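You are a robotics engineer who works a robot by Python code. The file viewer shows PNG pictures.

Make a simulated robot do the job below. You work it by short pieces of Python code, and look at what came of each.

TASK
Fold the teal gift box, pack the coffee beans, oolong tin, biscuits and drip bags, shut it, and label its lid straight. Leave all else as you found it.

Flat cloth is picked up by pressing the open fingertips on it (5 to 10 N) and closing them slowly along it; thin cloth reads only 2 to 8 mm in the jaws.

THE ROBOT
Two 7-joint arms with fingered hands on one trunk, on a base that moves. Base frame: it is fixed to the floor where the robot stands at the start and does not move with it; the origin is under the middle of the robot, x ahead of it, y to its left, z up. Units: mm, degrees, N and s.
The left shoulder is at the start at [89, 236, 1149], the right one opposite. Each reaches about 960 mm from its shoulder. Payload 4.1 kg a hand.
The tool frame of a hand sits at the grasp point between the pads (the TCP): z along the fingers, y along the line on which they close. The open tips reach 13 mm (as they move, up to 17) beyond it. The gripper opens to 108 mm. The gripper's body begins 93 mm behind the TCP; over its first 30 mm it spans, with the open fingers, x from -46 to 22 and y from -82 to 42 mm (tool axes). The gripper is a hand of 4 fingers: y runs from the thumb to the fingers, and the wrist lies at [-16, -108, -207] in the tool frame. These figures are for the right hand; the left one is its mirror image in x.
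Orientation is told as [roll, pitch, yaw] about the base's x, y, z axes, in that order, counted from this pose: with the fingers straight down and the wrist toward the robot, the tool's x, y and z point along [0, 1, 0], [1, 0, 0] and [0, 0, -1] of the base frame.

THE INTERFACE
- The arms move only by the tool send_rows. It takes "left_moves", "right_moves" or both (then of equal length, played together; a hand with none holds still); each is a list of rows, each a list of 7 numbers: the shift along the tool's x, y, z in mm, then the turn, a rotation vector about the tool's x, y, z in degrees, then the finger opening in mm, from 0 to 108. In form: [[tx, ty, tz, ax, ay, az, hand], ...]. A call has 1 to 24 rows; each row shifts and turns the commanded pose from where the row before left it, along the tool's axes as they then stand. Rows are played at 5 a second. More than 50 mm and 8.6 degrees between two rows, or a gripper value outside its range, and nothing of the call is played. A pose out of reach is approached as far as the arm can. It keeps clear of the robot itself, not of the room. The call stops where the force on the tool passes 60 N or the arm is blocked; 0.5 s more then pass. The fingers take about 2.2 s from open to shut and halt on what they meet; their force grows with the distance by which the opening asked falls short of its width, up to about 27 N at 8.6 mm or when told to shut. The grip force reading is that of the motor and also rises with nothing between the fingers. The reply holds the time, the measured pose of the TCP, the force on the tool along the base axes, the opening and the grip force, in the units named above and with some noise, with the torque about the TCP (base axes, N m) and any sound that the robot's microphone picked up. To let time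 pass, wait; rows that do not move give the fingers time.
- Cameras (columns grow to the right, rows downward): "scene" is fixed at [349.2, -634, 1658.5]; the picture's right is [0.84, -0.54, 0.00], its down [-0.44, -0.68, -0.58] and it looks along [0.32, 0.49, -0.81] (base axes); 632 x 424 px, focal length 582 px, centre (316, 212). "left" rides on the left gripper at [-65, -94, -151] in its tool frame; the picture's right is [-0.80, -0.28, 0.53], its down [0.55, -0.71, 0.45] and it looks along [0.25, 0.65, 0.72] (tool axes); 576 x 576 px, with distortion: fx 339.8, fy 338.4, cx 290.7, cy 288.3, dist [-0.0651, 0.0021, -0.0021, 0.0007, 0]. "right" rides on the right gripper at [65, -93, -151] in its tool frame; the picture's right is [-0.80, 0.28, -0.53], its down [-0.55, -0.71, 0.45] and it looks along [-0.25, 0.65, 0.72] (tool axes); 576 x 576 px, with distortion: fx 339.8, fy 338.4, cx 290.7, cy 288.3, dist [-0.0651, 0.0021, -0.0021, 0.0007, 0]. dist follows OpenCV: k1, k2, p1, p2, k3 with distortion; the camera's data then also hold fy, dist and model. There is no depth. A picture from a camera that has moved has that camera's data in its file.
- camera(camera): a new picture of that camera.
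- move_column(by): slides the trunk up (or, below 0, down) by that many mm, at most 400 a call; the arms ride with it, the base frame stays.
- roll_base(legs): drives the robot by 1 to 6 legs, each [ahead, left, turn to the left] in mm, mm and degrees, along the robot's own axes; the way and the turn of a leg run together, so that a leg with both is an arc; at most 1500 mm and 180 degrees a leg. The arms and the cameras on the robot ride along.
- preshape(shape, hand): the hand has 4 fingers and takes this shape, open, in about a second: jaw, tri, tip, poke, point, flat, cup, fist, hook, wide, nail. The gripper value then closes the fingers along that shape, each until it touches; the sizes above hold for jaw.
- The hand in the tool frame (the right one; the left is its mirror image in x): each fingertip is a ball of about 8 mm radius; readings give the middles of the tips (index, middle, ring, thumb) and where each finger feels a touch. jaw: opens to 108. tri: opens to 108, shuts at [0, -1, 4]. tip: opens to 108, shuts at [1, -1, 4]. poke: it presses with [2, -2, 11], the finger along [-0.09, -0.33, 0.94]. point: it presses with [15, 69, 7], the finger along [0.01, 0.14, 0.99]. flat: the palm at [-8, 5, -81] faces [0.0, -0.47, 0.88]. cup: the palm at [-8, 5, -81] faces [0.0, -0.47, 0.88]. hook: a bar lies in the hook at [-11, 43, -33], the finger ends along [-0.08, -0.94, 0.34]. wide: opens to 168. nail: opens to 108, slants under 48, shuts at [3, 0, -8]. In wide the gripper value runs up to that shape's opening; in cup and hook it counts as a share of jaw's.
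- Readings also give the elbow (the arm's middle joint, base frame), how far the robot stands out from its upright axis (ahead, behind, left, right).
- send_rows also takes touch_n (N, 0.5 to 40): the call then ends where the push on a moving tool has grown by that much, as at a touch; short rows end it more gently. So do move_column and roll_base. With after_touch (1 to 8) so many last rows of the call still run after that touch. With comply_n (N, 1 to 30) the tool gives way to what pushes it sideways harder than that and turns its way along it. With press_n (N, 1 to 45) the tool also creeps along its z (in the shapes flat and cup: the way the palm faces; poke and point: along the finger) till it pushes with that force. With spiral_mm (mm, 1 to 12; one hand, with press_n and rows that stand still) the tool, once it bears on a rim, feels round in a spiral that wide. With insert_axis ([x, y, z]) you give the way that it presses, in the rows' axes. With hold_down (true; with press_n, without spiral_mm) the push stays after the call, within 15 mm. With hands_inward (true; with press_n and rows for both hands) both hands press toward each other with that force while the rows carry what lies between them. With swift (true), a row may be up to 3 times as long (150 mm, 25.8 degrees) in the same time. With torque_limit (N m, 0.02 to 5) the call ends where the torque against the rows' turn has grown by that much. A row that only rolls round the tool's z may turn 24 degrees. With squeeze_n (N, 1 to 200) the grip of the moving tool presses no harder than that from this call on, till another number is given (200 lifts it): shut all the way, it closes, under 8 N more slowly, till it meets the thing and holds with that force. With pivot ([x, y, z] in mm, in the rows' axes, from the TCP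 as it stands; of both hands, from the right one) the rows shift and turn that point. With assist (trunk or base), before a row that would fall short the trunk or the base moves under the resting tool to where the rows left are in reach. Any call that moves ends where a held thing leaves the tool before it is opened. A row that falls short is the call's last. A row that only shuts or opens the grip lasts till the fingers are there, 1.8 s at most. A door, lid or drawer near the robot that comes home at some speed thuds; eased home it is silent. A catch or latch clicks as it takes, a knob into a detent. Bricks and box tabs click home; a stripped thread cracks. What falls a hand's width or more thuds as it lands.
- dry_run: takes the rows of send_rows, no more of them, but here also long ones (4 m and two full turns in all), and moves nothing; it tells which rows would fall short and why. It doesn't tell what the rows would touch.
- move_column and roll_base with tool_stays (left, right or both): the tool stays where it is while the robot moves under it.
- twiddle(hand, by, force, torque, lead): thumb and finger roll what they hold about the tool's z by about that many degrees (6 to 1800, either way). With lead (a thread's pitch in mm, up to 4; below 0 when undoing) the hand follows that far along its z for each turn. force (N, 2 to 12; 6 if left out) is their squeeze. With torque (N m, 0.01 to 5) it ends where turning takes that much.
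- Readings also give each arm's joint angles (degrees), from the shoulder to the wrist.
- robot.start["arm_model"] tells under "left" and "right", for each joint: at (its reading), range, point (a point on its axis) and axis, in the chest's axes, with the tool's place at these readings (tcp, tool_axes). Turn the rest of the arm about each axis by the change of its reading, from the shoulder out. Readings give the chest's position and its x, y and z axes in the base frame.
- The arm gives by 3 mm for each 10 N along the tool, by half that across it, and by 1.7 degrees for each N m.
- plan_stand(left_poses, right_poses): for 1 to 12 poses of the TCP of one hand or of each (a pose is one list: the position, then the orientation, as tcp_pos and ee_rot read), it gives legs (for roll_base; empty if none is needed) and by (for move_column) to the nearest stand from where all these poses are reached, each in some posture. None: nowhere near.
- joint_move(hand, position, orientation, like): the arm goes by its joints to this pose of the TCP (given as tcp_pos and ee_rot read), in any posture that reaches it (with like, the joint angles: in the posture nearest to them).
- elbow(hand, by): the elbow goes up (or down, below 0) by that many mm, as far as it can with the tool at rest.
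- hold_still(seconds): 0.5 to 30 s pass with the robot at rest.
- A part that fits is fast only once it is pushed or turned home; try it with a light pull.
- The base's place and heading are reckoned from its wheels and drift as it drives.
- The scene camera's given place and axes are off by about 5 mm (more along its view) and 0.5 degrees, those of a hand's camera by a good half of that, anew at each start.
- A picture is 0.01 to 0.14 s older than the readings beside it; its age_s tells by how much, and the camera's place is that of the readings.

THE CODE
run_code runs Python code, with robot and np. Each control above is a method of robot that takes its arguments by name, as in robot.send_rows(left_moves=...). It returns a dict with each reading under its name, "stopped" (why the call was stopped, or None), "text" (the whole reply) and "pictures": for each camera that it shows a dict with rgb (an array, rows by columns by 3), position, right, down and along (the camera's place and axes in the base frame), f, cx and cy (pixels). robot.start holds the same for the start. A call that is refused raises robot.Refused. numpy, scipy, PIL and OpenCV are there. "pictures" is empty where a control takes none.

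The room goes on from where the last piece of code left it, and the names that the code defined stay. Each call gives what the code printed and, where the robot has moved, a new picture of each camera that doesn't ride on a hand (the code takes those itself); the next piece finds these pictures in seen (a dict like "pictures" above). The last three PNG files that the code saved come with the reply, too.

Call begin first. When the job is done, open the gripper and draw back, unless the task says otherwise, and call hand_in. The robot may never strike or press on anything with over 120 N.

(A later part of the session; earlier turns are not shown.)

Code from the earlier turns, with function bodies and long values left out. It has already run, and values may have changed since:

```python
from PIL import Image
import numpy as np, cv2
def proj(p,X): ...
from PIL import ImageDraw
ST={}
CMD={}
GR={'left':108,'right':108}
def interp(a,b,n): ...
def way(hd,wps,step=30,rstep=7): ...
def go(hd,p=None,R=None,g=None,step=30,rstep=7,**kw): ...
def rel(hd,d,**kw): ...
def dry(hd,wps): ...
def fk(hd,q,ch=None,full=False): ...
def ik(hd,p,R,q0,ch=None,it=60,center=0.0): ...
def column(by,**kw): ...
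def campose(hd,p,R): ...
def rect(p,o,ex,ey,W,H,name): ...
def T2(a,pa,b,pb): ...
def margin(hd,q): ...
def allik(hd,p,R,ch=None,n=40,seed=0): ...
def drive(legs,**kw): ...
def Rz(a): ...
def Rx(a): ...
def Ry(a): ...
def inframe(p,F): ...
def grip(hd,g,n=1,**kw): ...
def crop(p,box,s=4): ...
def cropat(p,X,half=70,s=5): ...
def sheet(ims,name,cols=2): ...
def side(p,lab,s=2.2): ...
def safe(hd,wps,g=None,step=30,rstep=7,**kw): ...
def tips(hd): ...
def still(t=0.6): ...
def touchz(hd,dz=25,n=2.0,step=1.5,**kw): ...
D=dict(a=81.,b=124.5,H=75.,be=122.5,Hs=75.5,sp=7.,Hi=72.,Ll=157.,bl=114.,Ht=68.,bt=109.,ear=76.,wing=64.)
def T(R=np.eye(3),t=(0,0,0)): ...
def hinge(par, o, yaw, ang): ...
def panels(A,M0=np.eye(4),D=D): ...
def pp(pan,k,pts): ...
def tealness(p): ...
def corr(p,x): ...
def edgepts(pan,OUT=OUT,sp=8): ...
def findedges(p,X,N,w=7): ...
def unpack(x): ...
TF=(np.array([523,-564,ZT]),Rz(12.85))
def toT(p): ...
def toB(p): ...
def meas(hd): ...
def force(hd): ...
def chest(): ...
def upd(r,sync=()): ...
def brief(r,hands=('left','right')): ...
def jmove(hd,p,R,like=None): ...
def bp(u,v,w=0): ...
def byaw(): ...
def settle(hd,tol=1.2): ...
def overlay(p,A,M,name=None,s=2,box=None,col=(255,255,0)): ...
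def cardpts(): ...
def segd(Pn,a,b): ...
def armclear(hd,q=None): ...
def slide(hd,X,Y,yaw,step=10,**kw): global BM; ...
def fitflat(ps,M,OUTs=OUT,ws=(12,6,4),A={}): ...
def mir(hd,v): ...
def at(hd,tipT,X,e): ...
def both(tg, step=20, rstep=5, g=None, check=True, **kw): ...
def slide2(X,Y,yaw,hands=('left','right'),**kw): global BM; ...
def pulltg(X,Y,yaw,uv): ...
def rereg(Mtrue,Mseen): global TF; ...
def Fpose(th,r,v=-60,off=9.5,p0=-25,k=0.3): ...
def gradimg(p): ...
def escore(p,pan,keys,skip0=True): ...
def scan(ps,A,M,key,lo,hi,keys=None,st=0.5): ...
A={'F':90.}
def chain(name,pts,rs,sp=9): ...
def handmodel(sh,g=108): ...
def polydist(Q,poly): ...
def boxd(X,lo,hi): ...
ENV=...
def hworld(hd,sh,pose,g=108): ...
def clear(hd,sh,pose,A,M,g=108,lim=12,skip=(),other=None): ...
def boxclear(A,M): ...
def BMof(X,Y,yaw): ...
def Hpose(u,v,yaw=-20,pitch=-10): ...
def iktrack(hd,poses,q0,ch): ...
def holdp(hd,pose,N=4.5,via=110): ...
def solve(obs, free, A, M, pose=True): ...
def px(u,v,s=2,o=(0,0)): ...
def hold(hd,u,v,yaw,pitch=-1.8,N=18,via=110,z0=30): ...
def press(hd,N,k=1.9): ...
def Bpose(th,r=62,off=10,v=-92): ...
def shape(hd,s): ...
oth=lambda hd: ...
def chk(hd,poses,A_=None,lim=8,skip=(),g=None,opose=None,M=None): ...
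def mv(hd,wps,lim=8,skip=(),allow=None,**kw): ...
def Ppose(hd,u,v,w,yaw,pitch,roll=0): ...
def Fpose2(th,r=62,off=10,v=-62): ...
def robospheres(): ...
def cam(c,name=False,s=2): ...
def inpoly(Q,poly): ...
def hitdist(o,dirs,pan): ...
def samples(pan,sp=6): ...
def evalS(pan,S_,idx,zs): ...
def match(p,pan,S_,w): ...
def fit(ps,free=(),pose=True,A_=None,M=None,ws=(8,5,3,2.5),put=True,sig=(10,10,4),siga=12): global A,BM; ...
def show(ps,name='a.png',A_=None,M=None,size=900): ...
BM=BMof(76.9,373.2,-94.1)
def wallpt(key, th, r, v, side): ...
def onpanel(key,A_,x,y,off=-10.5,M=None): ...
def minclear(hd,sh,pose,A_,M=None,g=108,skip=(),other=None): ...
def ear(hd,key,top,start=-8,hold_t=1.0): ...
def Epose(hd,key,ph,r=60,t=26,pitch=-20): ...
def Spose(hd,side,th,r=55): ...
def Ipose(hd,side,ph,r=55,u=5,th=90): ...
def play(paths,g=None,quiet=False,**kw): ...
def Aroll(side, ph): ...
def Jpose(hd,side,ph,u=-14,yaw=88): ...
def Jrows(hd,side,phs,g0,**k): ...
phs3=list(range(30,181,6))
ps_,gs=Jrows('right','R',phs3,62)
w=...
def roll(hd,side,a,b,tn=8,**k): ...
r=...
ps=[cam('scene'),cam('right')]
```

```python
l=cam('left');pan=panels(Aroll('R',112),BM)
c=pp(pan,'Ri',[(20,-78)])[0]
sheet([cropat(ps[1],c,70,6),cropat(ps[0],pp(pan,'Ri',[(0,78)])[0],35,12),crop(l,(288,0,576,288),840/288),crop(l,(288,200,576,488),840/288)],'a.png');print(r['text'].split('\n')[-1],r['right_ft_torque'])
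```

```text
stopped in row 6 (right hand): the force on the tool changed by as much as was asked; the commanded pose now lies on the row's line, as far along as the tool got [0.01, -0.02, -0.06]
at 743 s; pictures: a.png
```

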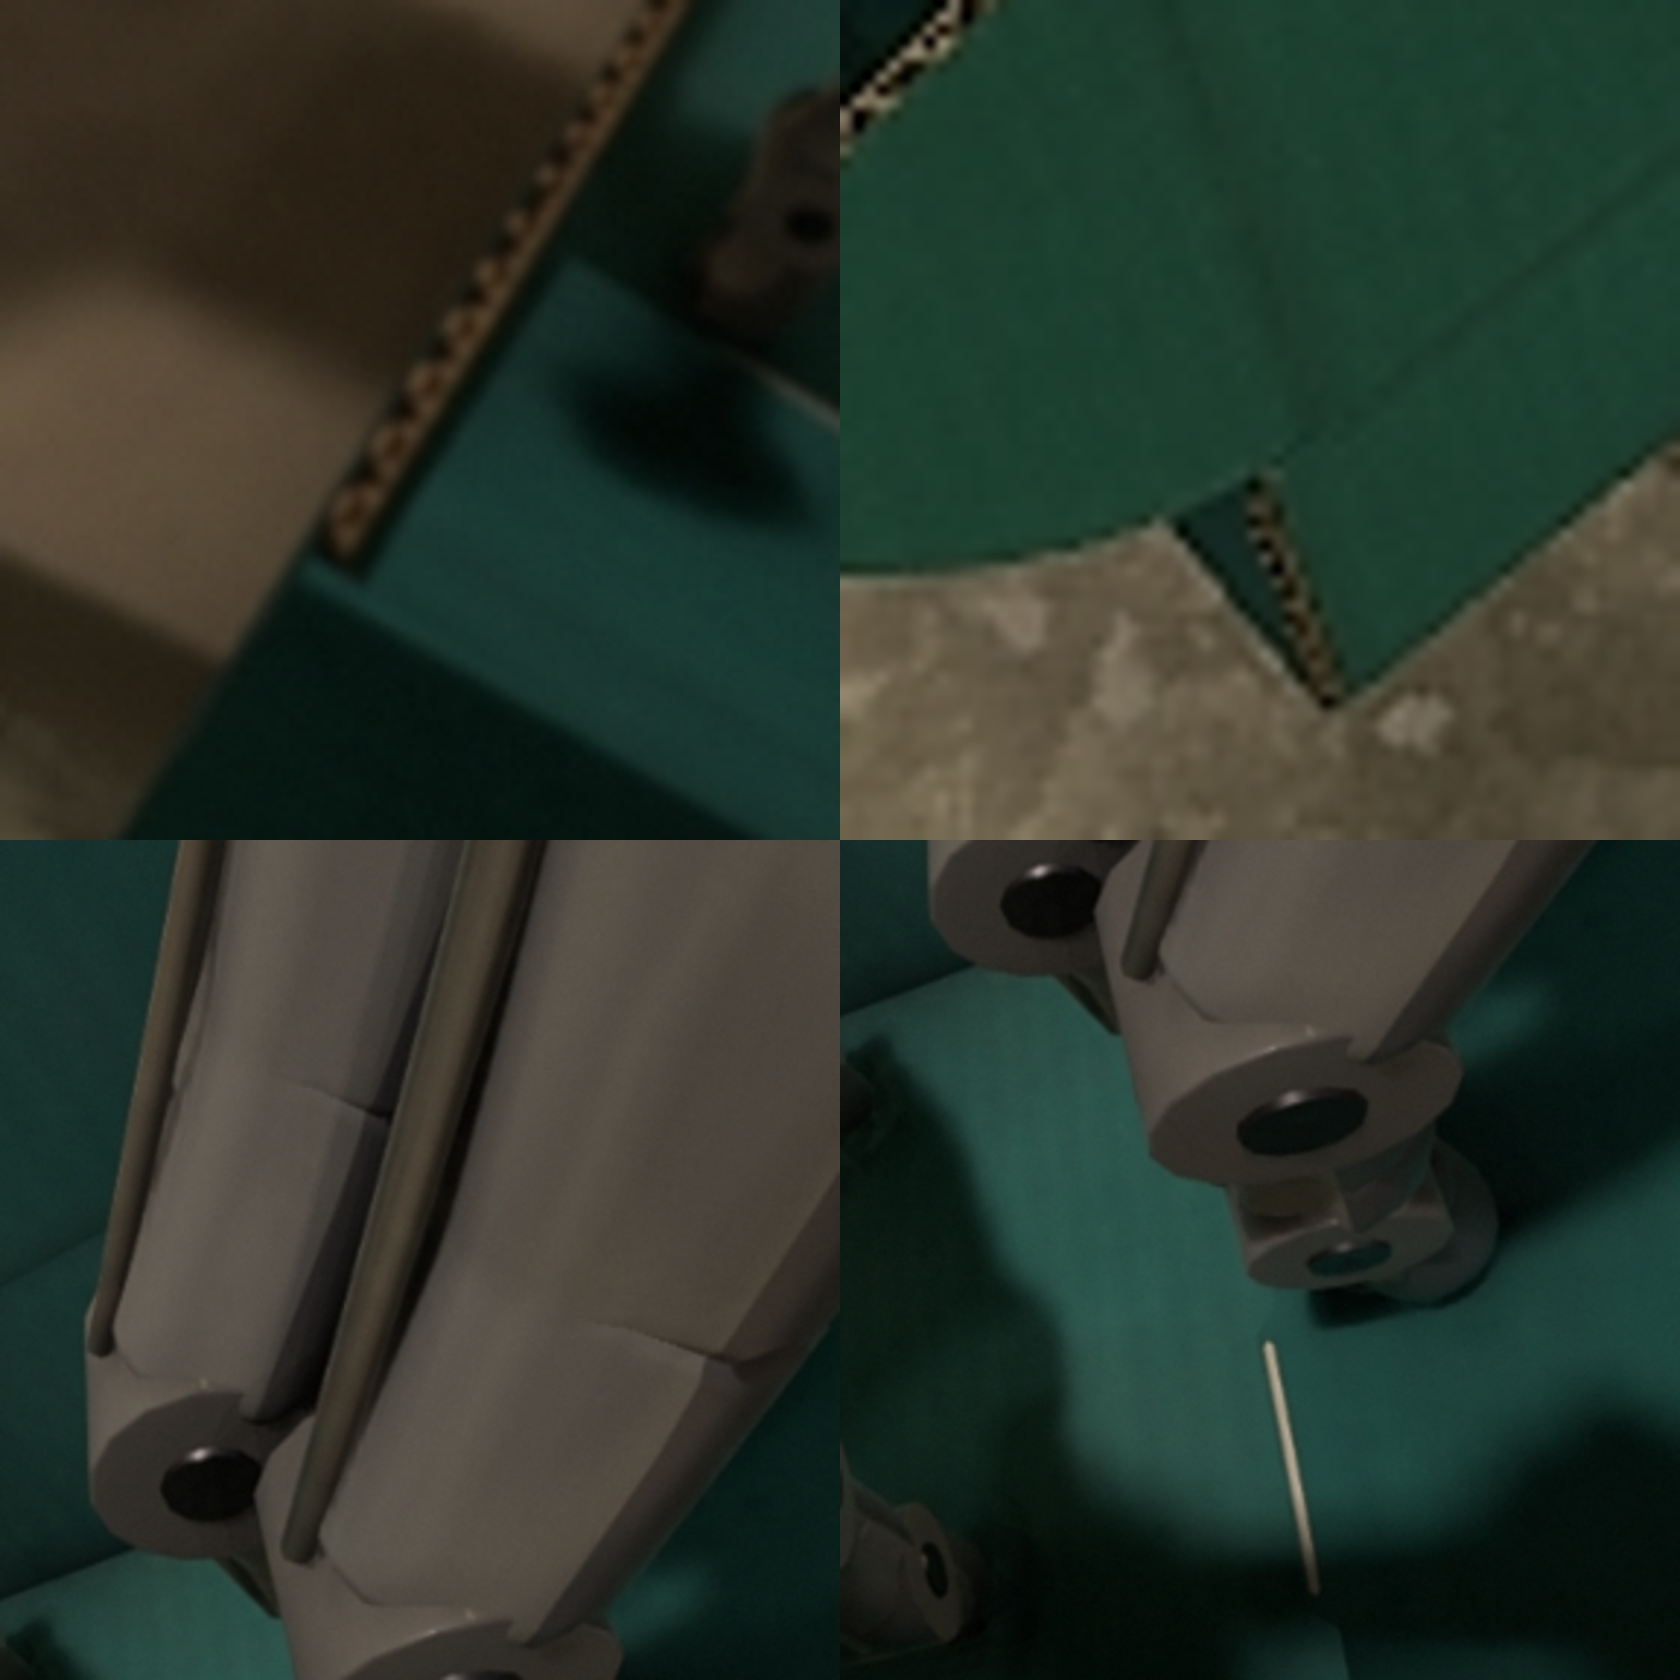

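```python
print(chk('right',[meas('right')],Aroll('R',112),lim=25))
ps_,gs=Jrows('right','R',list(range(114,181,6)),GR['right']);print([chk('right',[p_],None if 0 else Aroll('R',150),g=g,lim=40).get('other') for p_,g in zip(ps_,gs)])
for f in(114,118,122,126):
    ps_,gs=Jrows('right','R',[f],GR['right']);r=play({'right':ps_},{'right':gs},touch_n=8,quiet=True);r2=still(.6)
    print(f,TF[1].T@r2['right_mean force'],TF[1].T@r2['left_mean force'],r2['right_gripper_width'],r2.get('right_touch'))
    if r['bad']: break
```

```text
{'FR': (-2.0, 'ttip', 0), 'BR': (13.0, 'ttip', 0), 'R': (-2.0, 'ttip', 0), 'Rs': (9.0, 't2', 0), 'Ri': (-1.0, 'itip', 0), 'other': (12.0, 'i0', 0)}
[(13.0, 'i0', 0), (16.0, 'i0', 0), (16.0, 'palm0', 0), (18.0, 'palm0', 0), (20.0, 'palm0', 0), (21.0, 'palm0', 0), (23.0, 'palm0', 0), (25.0, 'palm0', 0), (27.0, 'palm0', 0), (29.0, 'palm0', 0), (31.0, 'palm0', 0), (33.0, 'palm0', 0)]
114 [0.5 0.5 1.3] [ 0.8 -0.3  4. ] 55.4 [None, [-11.7, 33.3, 13.5], None, [-3.1, -27.9, 3.8]]
118 [0.4 0.3 1.5] [ 1.  -0.2  3.7] 54.2 [None, [-14.1, 33.8, 13.5], None, None]
122 [0.8 0.2 1. ] [ 0.3 -0.5  4.2] 54.8 [None, [-12.8, 34.6, 13.0], None, None]
126 [-1.2  0.3  1.8] [ 0.9 -0.3  3.8] 47.9 [None, [-13.7, 30.8, 13.9], None, [-3.0, -24.0, 4.5]]
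at 748 s; pictures: scene
```

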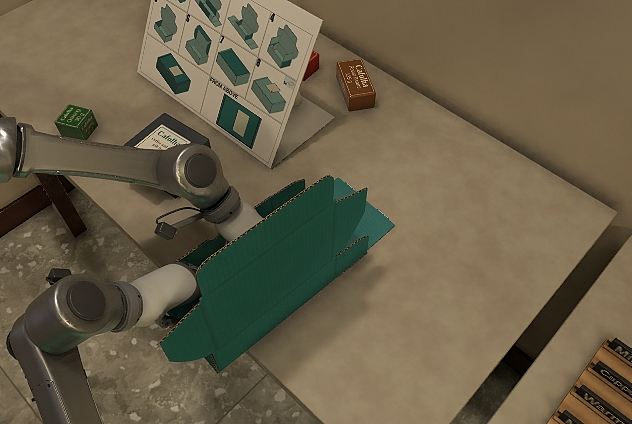

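```python
CMD['left']=(meas('left')[0]+[0,0,-1.5],meas('left')[1]);press('left',16,2.5)
r=roll('right','R',126,144,tn=10)
if not r['bad']: r=roll('right','R',144,162,tn=10)
print(ST['left_contact_force'])
ps=[cam('scene'),cam('right'),cam('left')];show(ps[1:],A_=Aroll('R',162))
```

```text
t=750.6 stop=
  left p=[101.2 371.1  13.3] r=[  0.7  -0.8 -73.9] F=[-0.7 -0.8 14.8] w=84.2 gf=0.2 q=[  79   30 -112   46  -17   39   99]
  > left_mean force: [-1.32, -0.82, 14.98]
  > left_touch: [[-12.9, 54.5, 11.9], [9.9, 50.2, 12.5], -, [2.8, -57.5, 11.7]]
  > right_mean force: [-0.27, -0.36, 1.59]
  > right_touch: [[9.2, 26.9, 9.6], [-13.5, 30.5, 12.4], [-29.6, 25.7, 7.1], [-1.7, -23.4, 2.8]]
144 F [-2.5  0.2  2.7] w 36.0 38.9 gf 3.7 [[8.2, 20.2, 7.2], [-9.8, 20.4, 7.8], None, [-0.5, -19.2, 2.8]] [ 40.   0. -51.  92.  -7. -96.  65.] []
162 F [-5.3 -1.9  6.5] w 26.3 26.0 gf 4.4 [[7.9, 11.5, 4.8], None, None, [-0.2, -12.5, 1.8]] [ 40.  -1. -49.  91.  -4. -98.  64.] []
[-0.6, -1.0, 14.2]
at 754 s; pictures: scene, a.png
```

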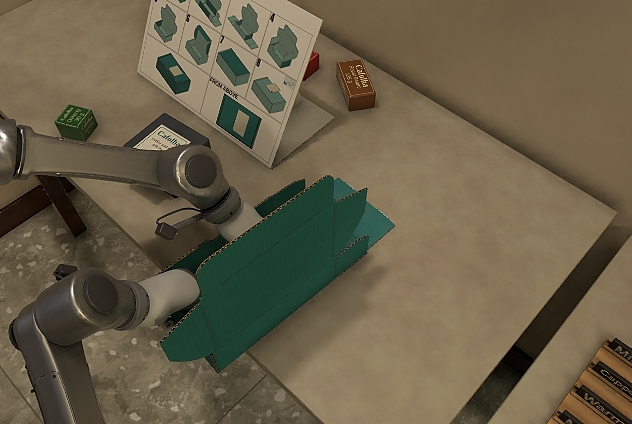

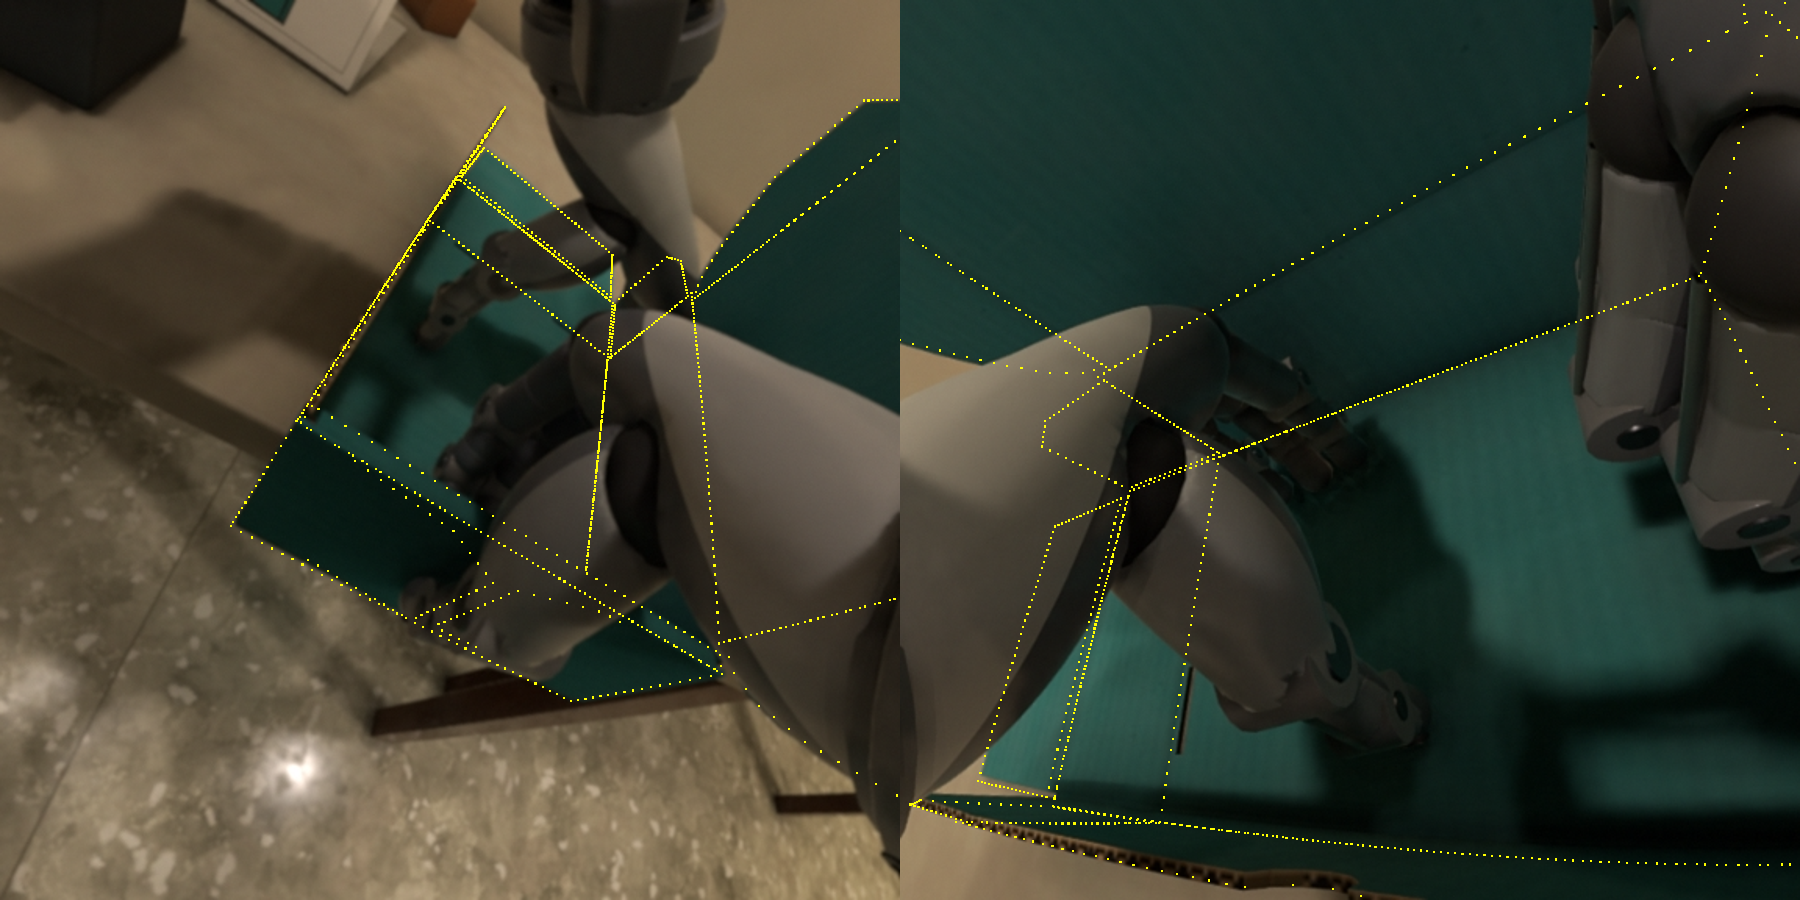

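```python
import inspect
pl=cam('left');pr=cam('right');ps=cam('scene')
Ar=Aroll('R',162) 
print(Ar)
show([pl,pr],'a.png',A_=Ar)
print(meas('right'),meas('left'),force('right'),force('left'))
print(D); print(ENV)
```

```text
{'F': 90.84618333384483, 'B': 90.00718587588786, 'BR': 88.4181197660253, 'FR': 87.38724989769614, 'R': 90, 'Ri': 72, 'Rs': 90}
(array([-39.9, 398. ,  37. ]), array([[ 0.1,  1. ,  0. ],
       [ 1. , -0.1,  0. ],
       [ 0. ,  0. , -1. ]])) (array([101.3, 371.1,  13.3]), array([[ 1. ,  0.3,  0. ],
       [ 0.3, -1. , -0. ],
       [ 0. ,  0. , -1. ]])) [-3.8 -0.3  4.5] [-0.8 -0.8 14.2]
{'a': 81.0172328511066, 'b': 125.41975155535839, 'H': 75.0, 'be': 122.5, 'Hs': 75.5, 'sp': 7.0, 'Hi': 72.0, 'Ll': 157.0, 'bl': 114.0, 'Ht': 68.36674482886846, 'bt': 108.92343277072877, 'ear': 76.2181765162377, 'wing': 65.16867292551889}
{'table': ([0, 0, -30], [655, 1500, 0]), 'tab2': ([98, -1500, -60], [655, -42, -23]), 'tray': ([135, -500, -23], [430, -107, 10]), 'disp': ([75, 610, 0], [230, 750, 80]), 'wall': ([672, -2000, -800], [900, 2000, 2000]), 'cfoot': ([278, 538, 0], [482, 960, 5])}
at 754 s; pictures: a.png
```

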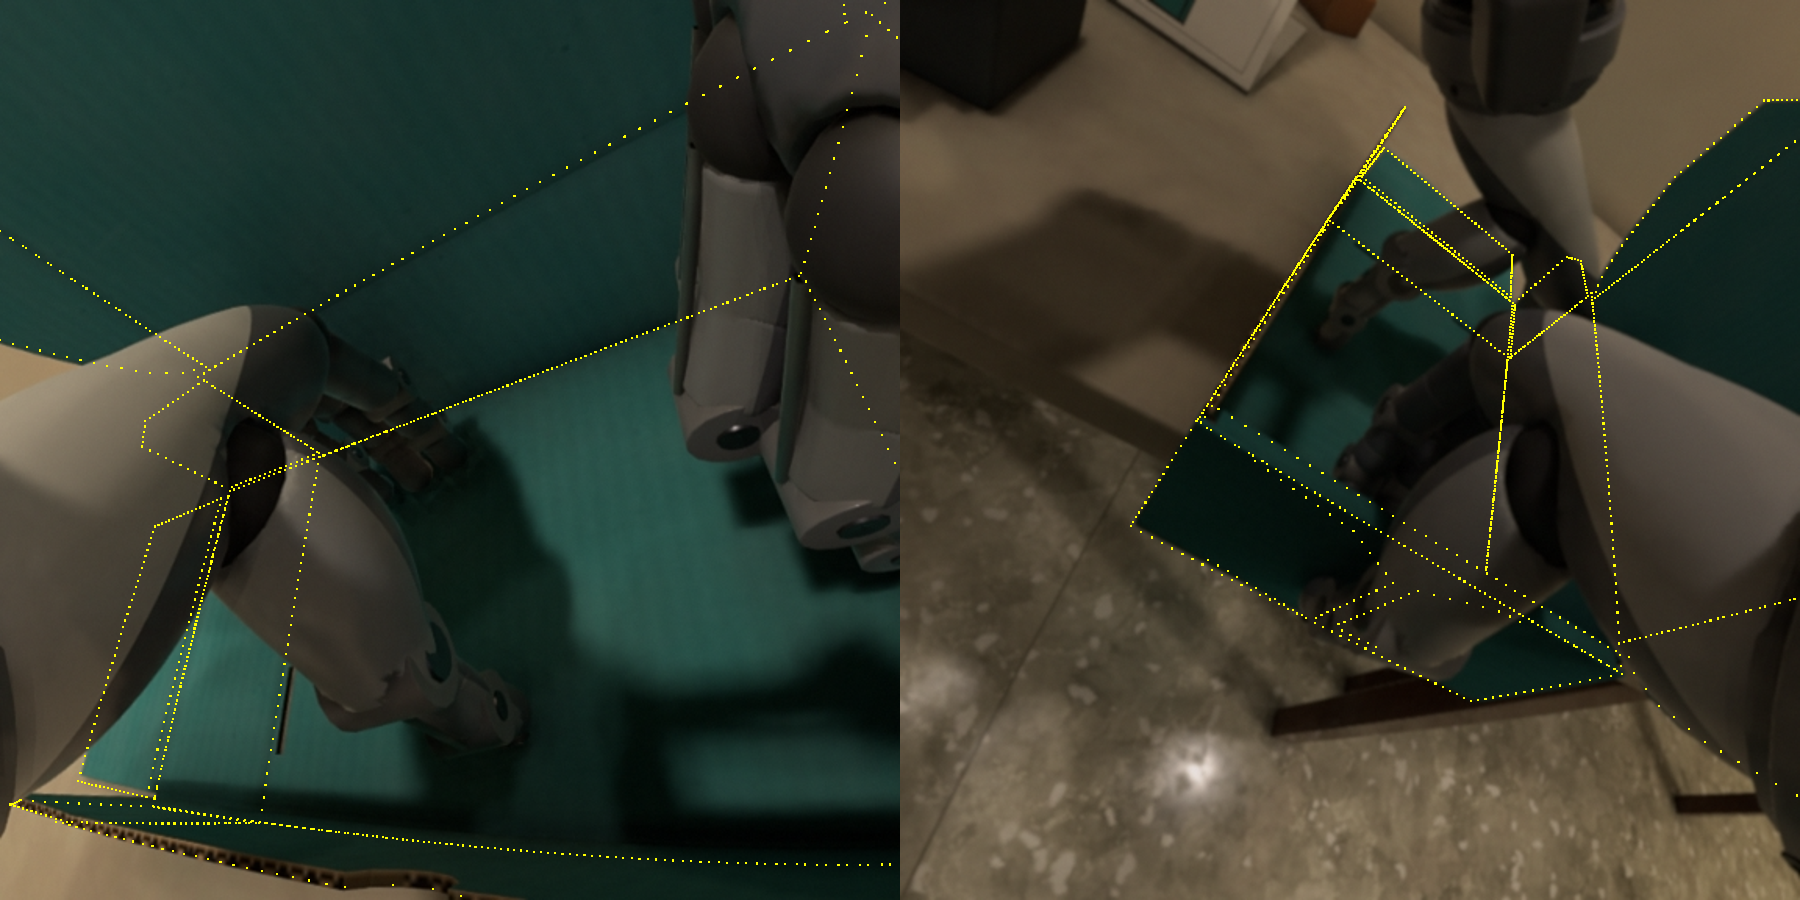

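```python
def tobox(X): 
    X=np.atleast_2d(X);return (X-np.array([BM[0,3],BM[1,3],0]))@BM[:3,:3]
print(tobox(tips('right')));print(tobox(meas('right')[0]),tobox(CMD['right'][0]))
ps_,gs=Jrows('right','R',[162,168,174,180],26)
for p,g in zip(ps_,gs): print(tobox(p[0]),g)
print(ST['right_touch'] if 'right_touch' in ST else None)
crop(pr,(120,200,480,480),4).save('b.png')
crop(pl,(400,150,576,400),4).save('c.png')
```

```text
[[ -21.3  -96.    35.3]
 [  -2.9  -95.8   33.9]
 [  14.1  -96.1   37.5]
 [ -14.2 -132.4   34.8]]
[[ -13.8 -114.4   37. ]] [[ -14.7 -114.    36.8]]
[[ -14.7 -114.    36.8]] 26.0
[[ -14.6 -116.4   34.6]] 21.2
[[ -14.6 -118.9   32.7]] 16.2
[[ -14.5 -121.5   31.3]] 11.1
[[7.9, 11.5, 4.8], None, None, [-0.2, -12.5, 1.8]]
at 754 s; pictures: b.png, c.png
```

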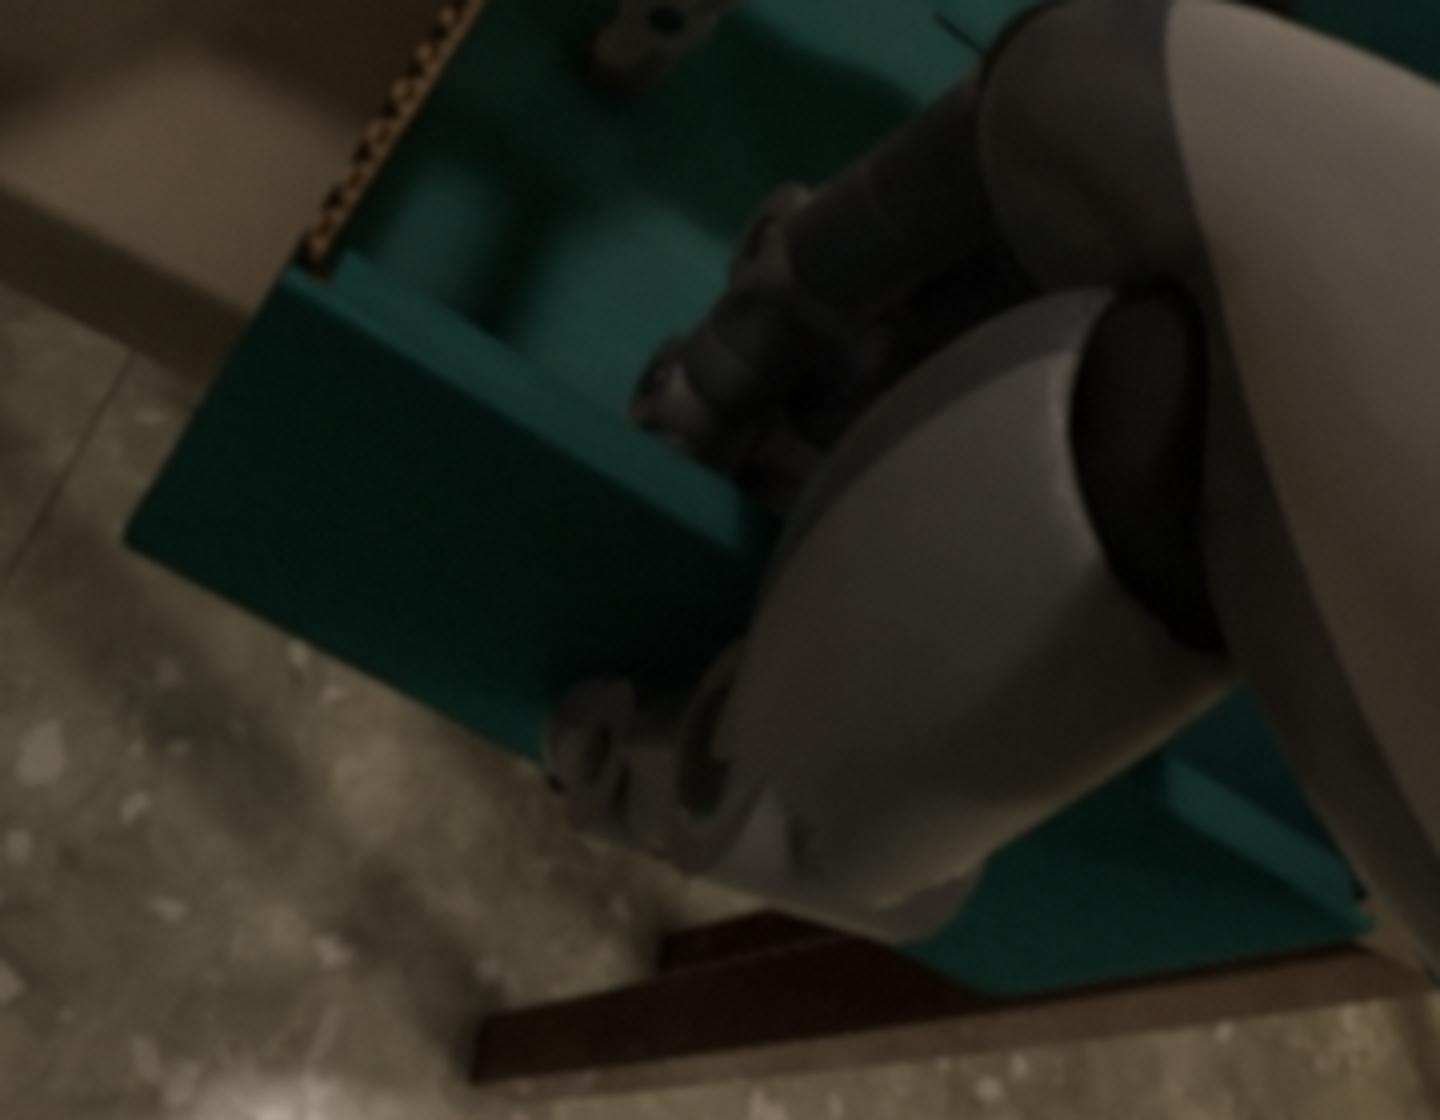

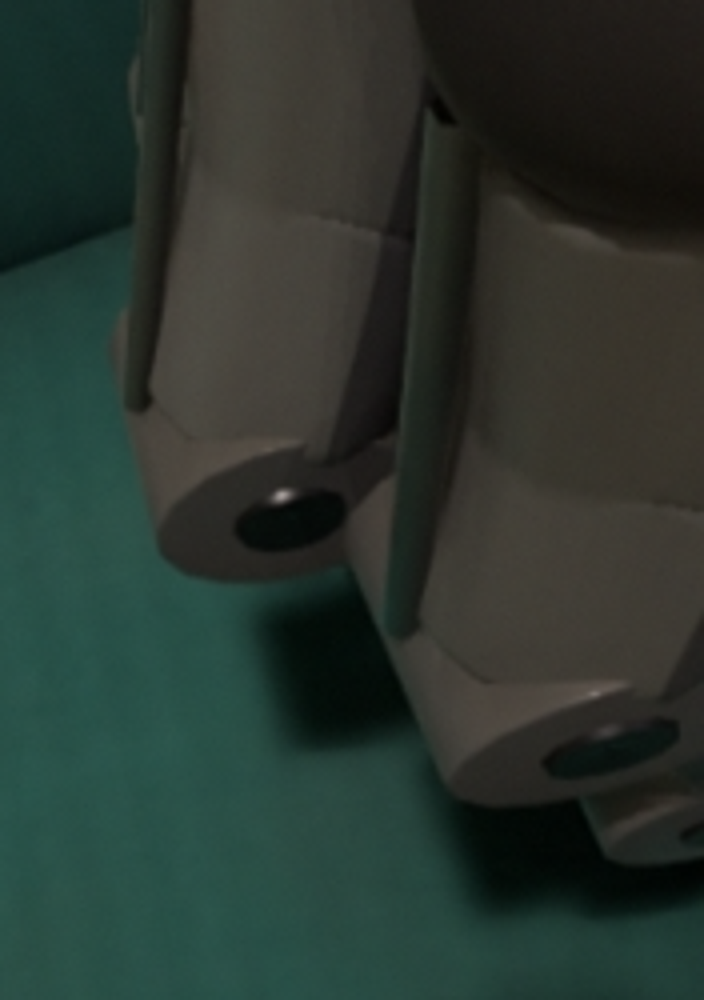

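```python
def rollto(hd,side,f,g=None,dv=0,dz=0,tn=10):
    ps_,gs=Jrows(hd,side,[f],GR[hd]);p,R=ps_[0];s=1 if side=='R' else -1
    p=p-s*dv*BM[:3,1]+[0,0,dz];g=gs[0] if g is None else g
    r=play({hd:interp(CMD[hd],(p,R),2)},{hd:g},touch_n=tn,quiet=True);r2=still(.6)
    print(f,'F',BM[:3,:3].T@TF[1].T@r2[hd+'_mean force'],'w',r2[hd+'_gripper_width'],GR[hd],'gf',r2[hd+'_grip_force'],r2.get(hd+'_touch'),[l for l in (r['text']+'\n'+r2['text']).split('\n') if 'sound' in l or 'click' in l or 'heard' in l]);print(tobox(tips(hd))[[0,3]].ravel());return r
r=rollto('right','R',168,dz=1)
r=rollto('right','R',174,dz=1.5)
print(r['text'])
```

```text
168 F [0.1 0.4 3.6] w 24.8 21.2 gf 11.5 [[9.3, 12.7, 5.4], [-10.0, 14.3, 4.9], [-28.4, 13.2, 2.6], [0.8, -10.7, 1.9]] []
[ -22.5  -97.3   31.3  -15.9 -132.7   33.8]
174 F [0.1 4.  5.6] w 23.6 16.2 gf 21.6 [[8.0, 13.0, 5.1], [-10.0, 13.6, 5.2], [-28.2, 13.0, 0.8], [0.5, -9.6, 2.1]] []
[ -22.2  -98.2   30.   -15.2 -132.5   32.3]
time: 756.4
left_tcp_pos: [538.3, -177.7, 795.3]
left_ee_rot: [0.6, -0.7, -61.1]
left_contact_force: [-0.7, -0.9, 14.9]
left_ft_torque: [0.22, 0.09, 0.02]
left_gripper_width: 84.1
left_grip_force: 0.3
left_shape: jaw
left_fingertips: [[-7.7, 48.3, 5.8], [8.7, 50.3, 4.5], [26.4, 50.8, 0.8], [6.5, -50.8, 2.3]]
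left_touch: [[-13.8, 52.9, 12.1], [9.1, 49.5, 12.7], -, [2.3, -56.5, 11.1]]
left_joint angles: [79.2, 29.6, -111.9, 45.5, -17.3, 38.9, 99.2]
left_elbow: [194.8, 12.0, 1131.3]
right_tcp_pos: [393.2, -182.7, 815.2]
right_ee_rot: [0.1, -0.2, 6.4]
right_contact_force: [3.1, 0.2, 5.0]
right_ft_torque: [0.03, -0.08, 0.03]
right_gripper_width: 22.0
right_grip_force: 21.2
right_shape: jaw
right_fingertips: [[8.9, 18.0, 4.5], [-8.8, 18.8, 3.4], [-26.6, 18.1, 0.2], [0.8, -16.1, 2.2]]
right_touch: [[9.2, 13.1, 4.6], [-8.6, 14.3, 4.6], [-28.8, 13.2, 1.1], [-0.2, -10.1, 2.2]]
right_joint angles: [39.4, -1.0, -49.1, 91.0, -4.0, -98.1, 64.2]
right_elbow: [166.2, -500.3, 888.8]
right joints allow a turn about the tool's z of: [30.0, -170.0]
trunk travel left (down, up): [-684.0, 256.0]
robot x, y, heading: [-189.9, -386.3, 12.2]
stands out: [816.0, 289.0, 393.0, 309.0]
chest position: [-187.5, -388.9, 1177.7]
chest axes: [[0.9776, 0.2105, -0.0027], [-0.2105, 0.9776, -0.0005], [0.0025, 0.001, 1.0]]
at 757 s; pictures: scene
```

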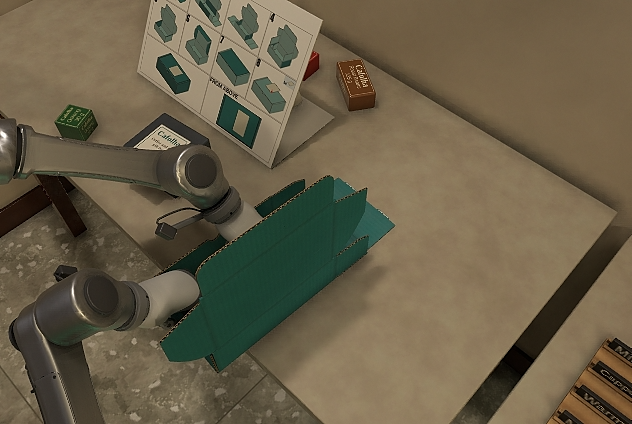

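```python
r=play({'right':[CMD['right']]*3},{'right':4},quiet=True);r2=still(.8);brief(r,('right',));brief(r2,('right',));print(r2['right_touch'],BM[:3,:3].T@TF[1].T@r2['right_mean force']);print(tobox(tips('right')))
pr=cam('right');pl=cam('left');show([pr,pl],'a.png',A_=Aroll('R',168))
```

```text
t=758.1 stop=
  right p=[-42.6 398.3  34.5] r=[ 0.1 -0.1 -6.5] F=[2.8 0.4 5.3] w=21.3 gf=27.3 q=[ 39  -1 -49  91  -4 -98  64]
  > left_mean force: [-0.92, -0.67, 14.5]
  > left_touch: [[-12.9, 52.6, 11.8], [8.7, 50.2, 13.0], -, [2.6, -57.7, 10.8]]
  > right_mean force: [4.16, 0.39, 5.31]
  > right_touch: [[8.6, 13.4, 4.9], [-8.9, 13.5, 5.3], [-28.0, 13.0, 1.7], [-0.5, -9.8, 1.7]]
t=758.9 stop=
  right p=[-42.6 398.3  34.5] r=[ 0.1 -0.1 -6.5] F=[2.8 0.4 5.3] w=21.3 gf=27.3 q=[ 39  -1 -49  91  -4 -98  64]
  > left_mean force: [-0.8, -1.34, 14.47]
  > left_touch: [[-13.2, 52.7, 11.4], [8.9, 50.0, 13.4], -, [2.0, -56.7, 10.9]]
  > right_mean force: [2.36, 0.29, 5.05]
  > right_touch: [[7.9, 12.6, 5.0], [-8.9, 12.3, 4.5], [-28.0, 11.9, 1.6], [-0.3, -10.0, 2.1]]
[[7.9, 12.6, 5.0], [-8.9, 12.3, 4.5], [-28.0, 11.9, 1.6], [-0.3, -10.0, 2.1]] [0.1 2.4 5.1]
[[ -21.7 -100.8   30.8]
 [  -4.6 -100.5   32.7]
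 [  13.8 -101.1   35. ]
 [ -14.7 -131.8   32.6]]
at 759 s; pictures: scene, a.png
```

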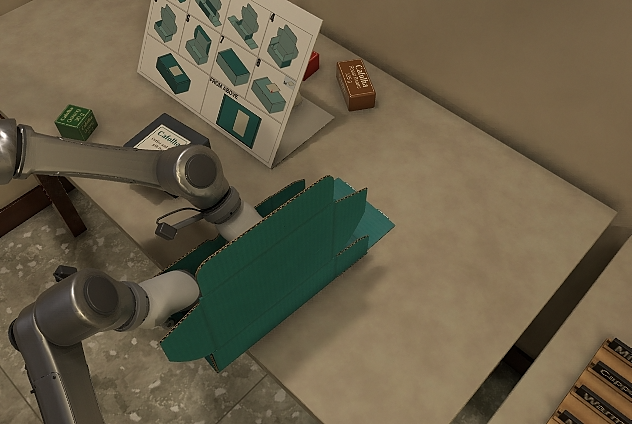

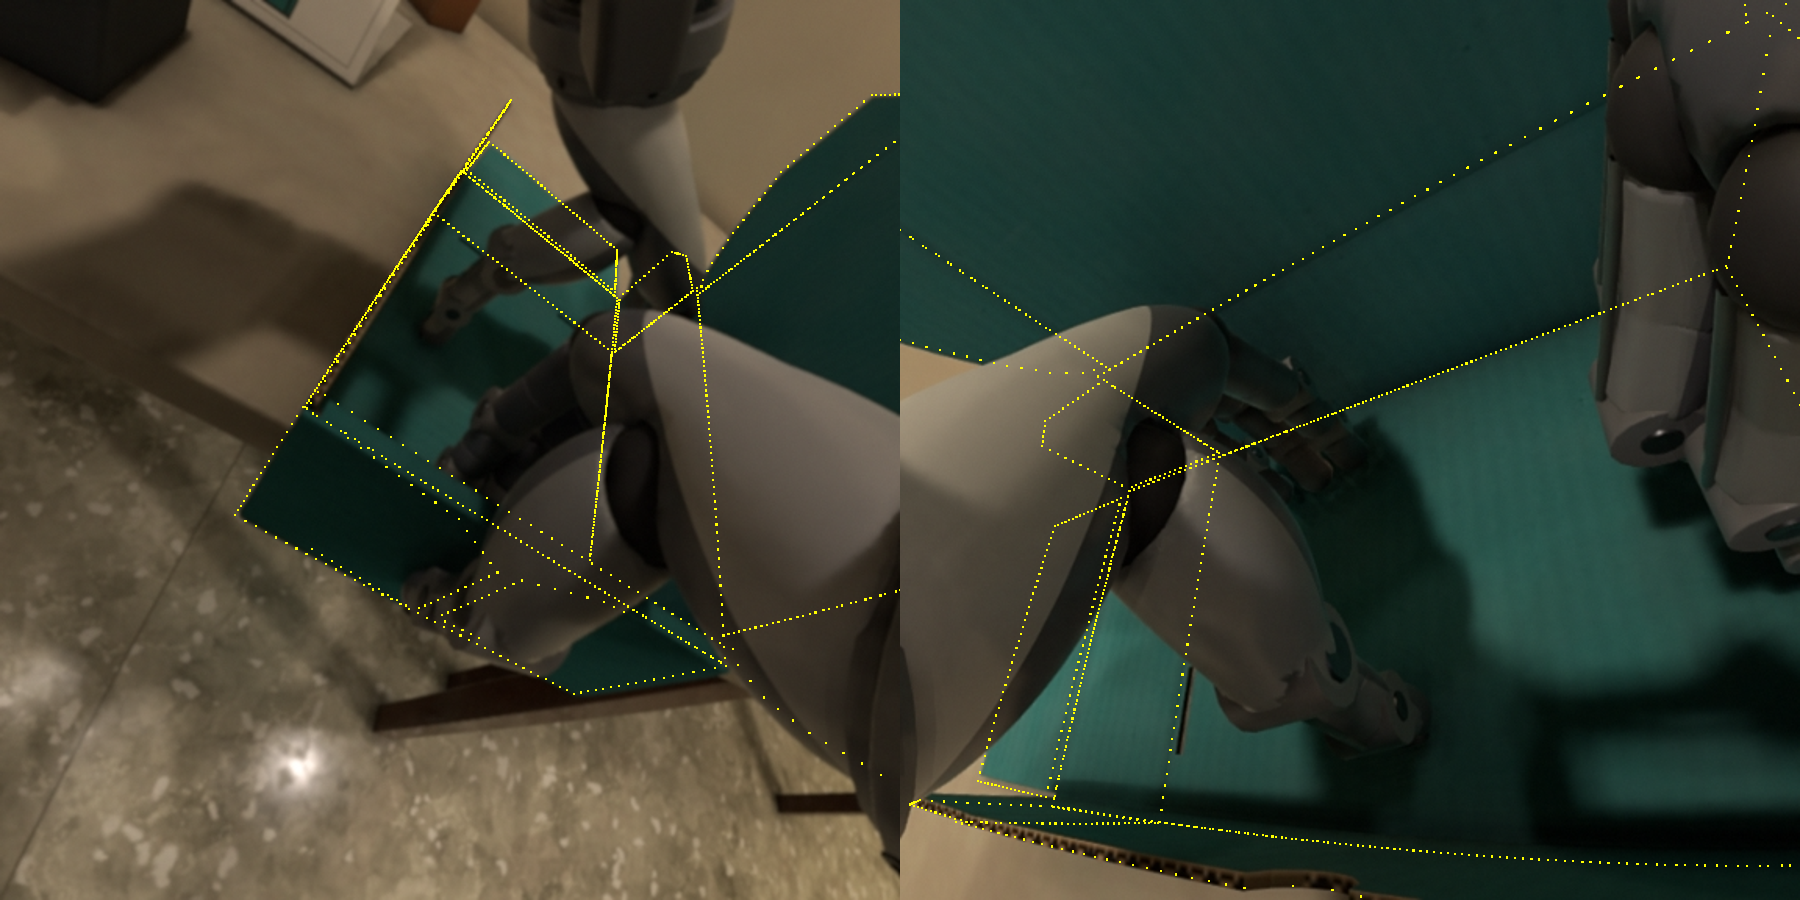

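```python
def zoomov(p,box,s,As,keys,cols=((255,255,0),(255,0,0),(0,255,255),(255,0,255)),gain=2.0):
    I=crop(p,box,s);I=Image.fromarray(np.clip(np.array(I).astype(float)*gain,0,255).astype(np.uint8));d=ImageDraw.Draw(I)
    for A_,c in zip(As,cols):
        pan=panels(A_,BM)
        for k in keys:
            poly=pan[k][1];X=pp(pan,k,np.vstack([np.linspace(poly[i],poly[(i+1)%len(poly)],max(2,int(np.linalg.norm(np.subtract(poly[i],poly[(i+1)%len(poly)]))/2))) for i in range(len(poly))]))
            for u,v in(proj(p,X)+.5-box[:2])*s: d.rectangle([u-1,v-1,u+1,v+1],fill=c)
    return I
As=[{**A,'R':90,'Rs':a,'Ri':165-a} for a in(70,90,120)]
zoomov(pr,(170,220,330,350),9,As,['Rs']).save('a.png')
zoomov(pr,(360,340,500,470),9,As,['Rs'],gain=3).save('b.png')
```

```text
at 759 s; pictures: a.png, b.png
```

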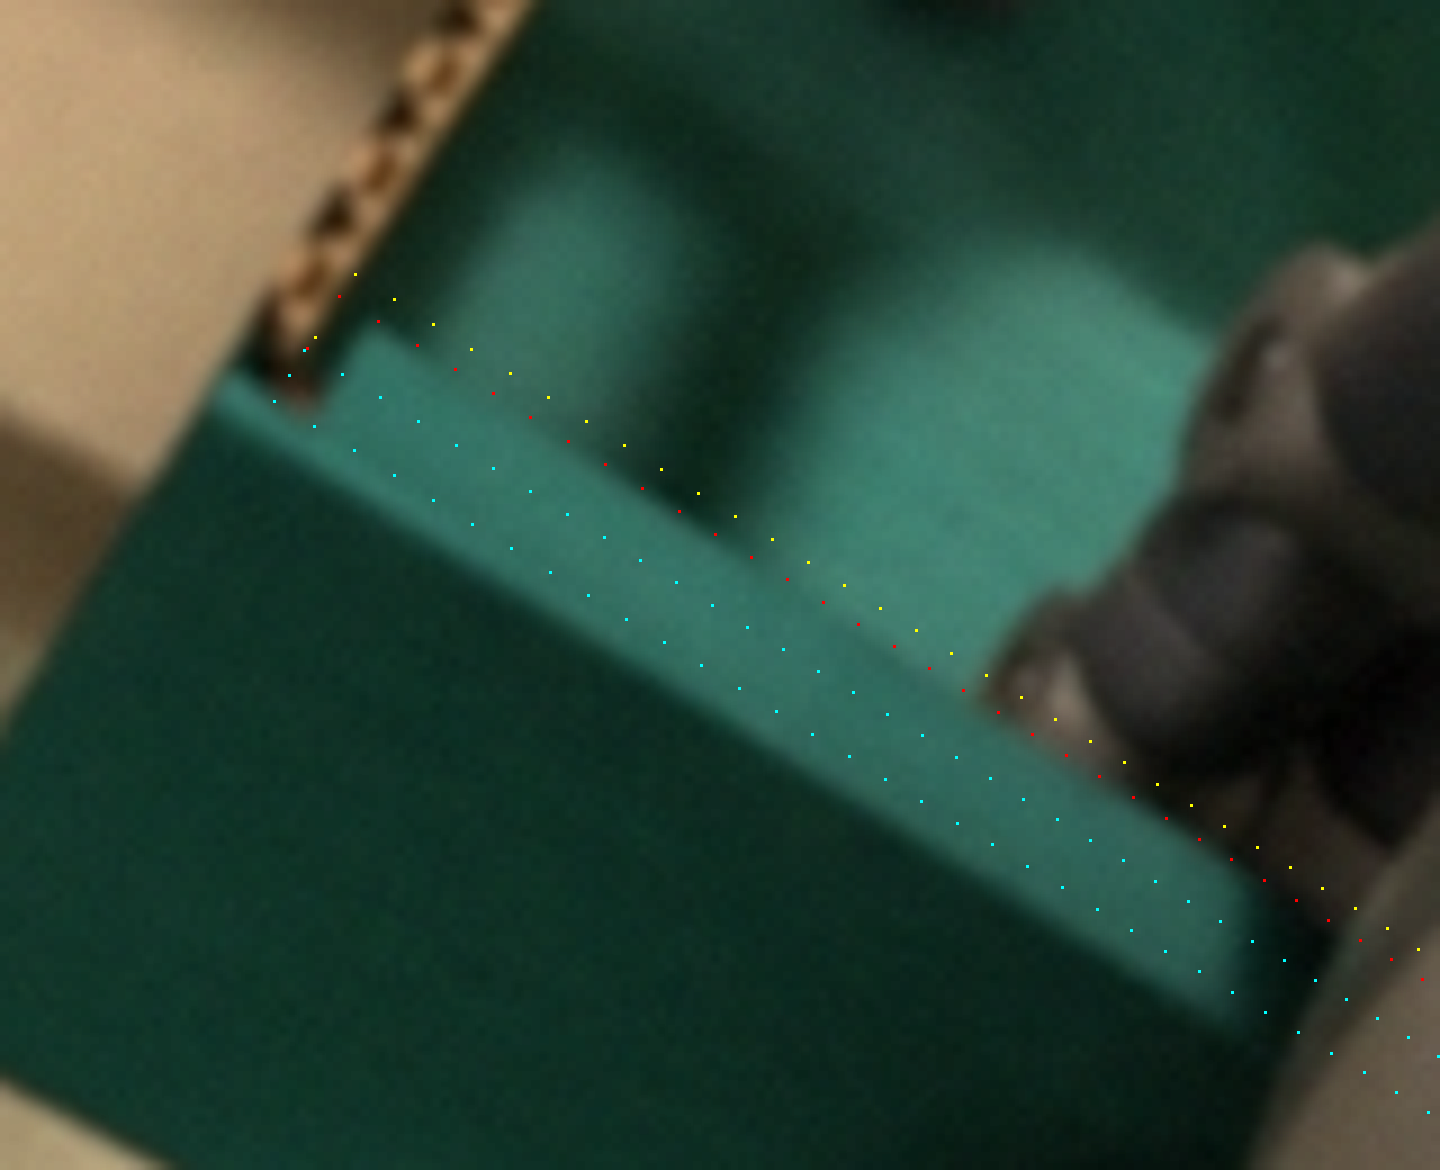

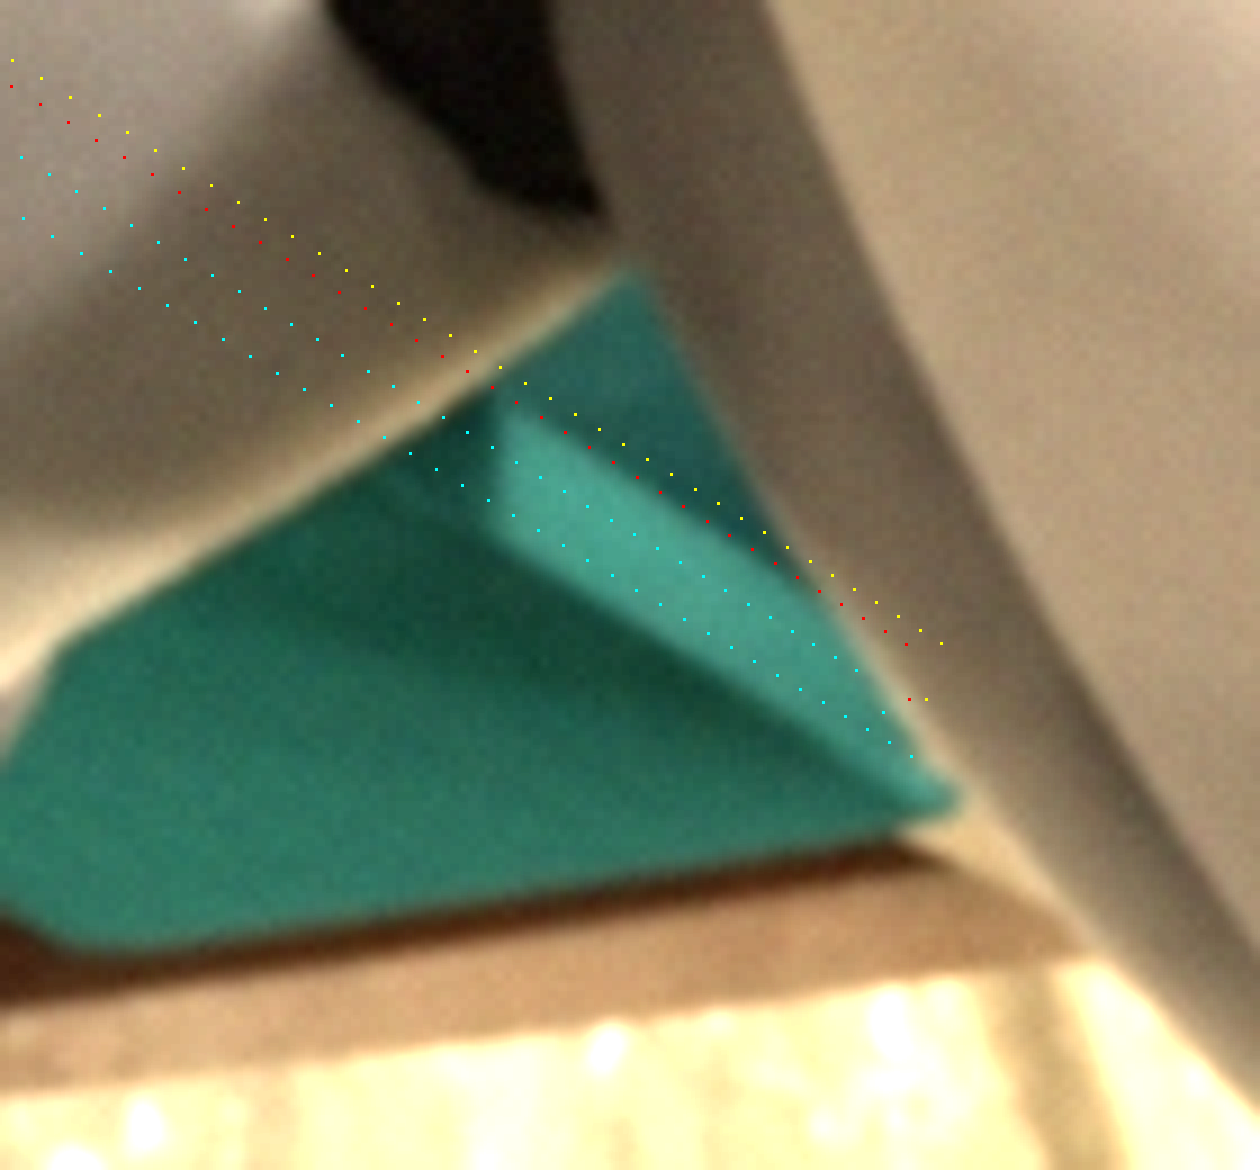

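```python
p,R=CMD['right'];print(tobox(p))
tg=bp(-14,-113.5,17)
Ax={**A,'R':90,'Rs':90,'Ri':72}
print(chk('right',[(tg,R)],A_=Ax,g=30,lim=10))
print(chk('right',[(bp(-14,-121,17),R)],A_={**Ax,'Ri':90},g=10,lim=10))
print(chk('right',[CMD['right']],A_=Ax,g=22,lim=10))
```

```text
[[ -14.6 -118.9   34.2]]
{'base': (3.0, 'mtip', 0), 'FR': (1.0, 'ttip', 0), 'R': (1.0, 'ttip', 0), 'Ri': (-4.0, 'mtip', 0)}
{'base': (3.0, 'mtip', 0), 'FR': (-1.0, 'ttip', 0), 'BR': (7.0, 'rtip', 0), 'R': (-1.0, 'ttip', 0), 'Ri': (-1.0, 'rtip', 0)}
{'FR': (2.0, 'ttip', 0), 'R': (2.0, 'ttip', 0), 'Ri': (-7.0, 'mtip', 0)}
at 759 s; pictures: none, as the robot has not moved
```

```python
def rep(hd,r=None,t=.6):
    r2=still(t)
    print('F',BM[:3,:3].T@TF[1].T@r2[hd+'_mean force'],'w',r2[hd+'_gripper_width'],GR[hd],'gf',r2[hd+'_grip_force'],r2.get(hd+'_touch'),'tcp',tobox(meas(hd)[0])[0],[l for l in ((r['text'] if r else '')+'\n'+r2['text']).split('\n') if 'sound' in l or 'click' in l or 'heard' in l or 'micro' in l])
r=play({'right':interp(CMD['right'],(bp(-14,-112.5,35),R),4)},{'right':[22,26,30,35]},quiet=True);rep('right',r)
r=go('right',bp(-14,-111.5,18),step=3,touch_n=6,quiet=True);rep('right',r)
```

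```text
F [0.1 0.1 1.2] w 35.3 35.0 gf 0.0 [None, [-10.4, 18.6, 6.5], None, None] tcp [ -13.2 -110.9   34.9] []
F [-0.1  0.5  0.7] w 35.3 35.0 gf 0.1 [None, [-9.8, 19.0, 5.4], None, None] tcp [ -13.5 -110.9   17.6] []
at 763 s; pictures: scene
```

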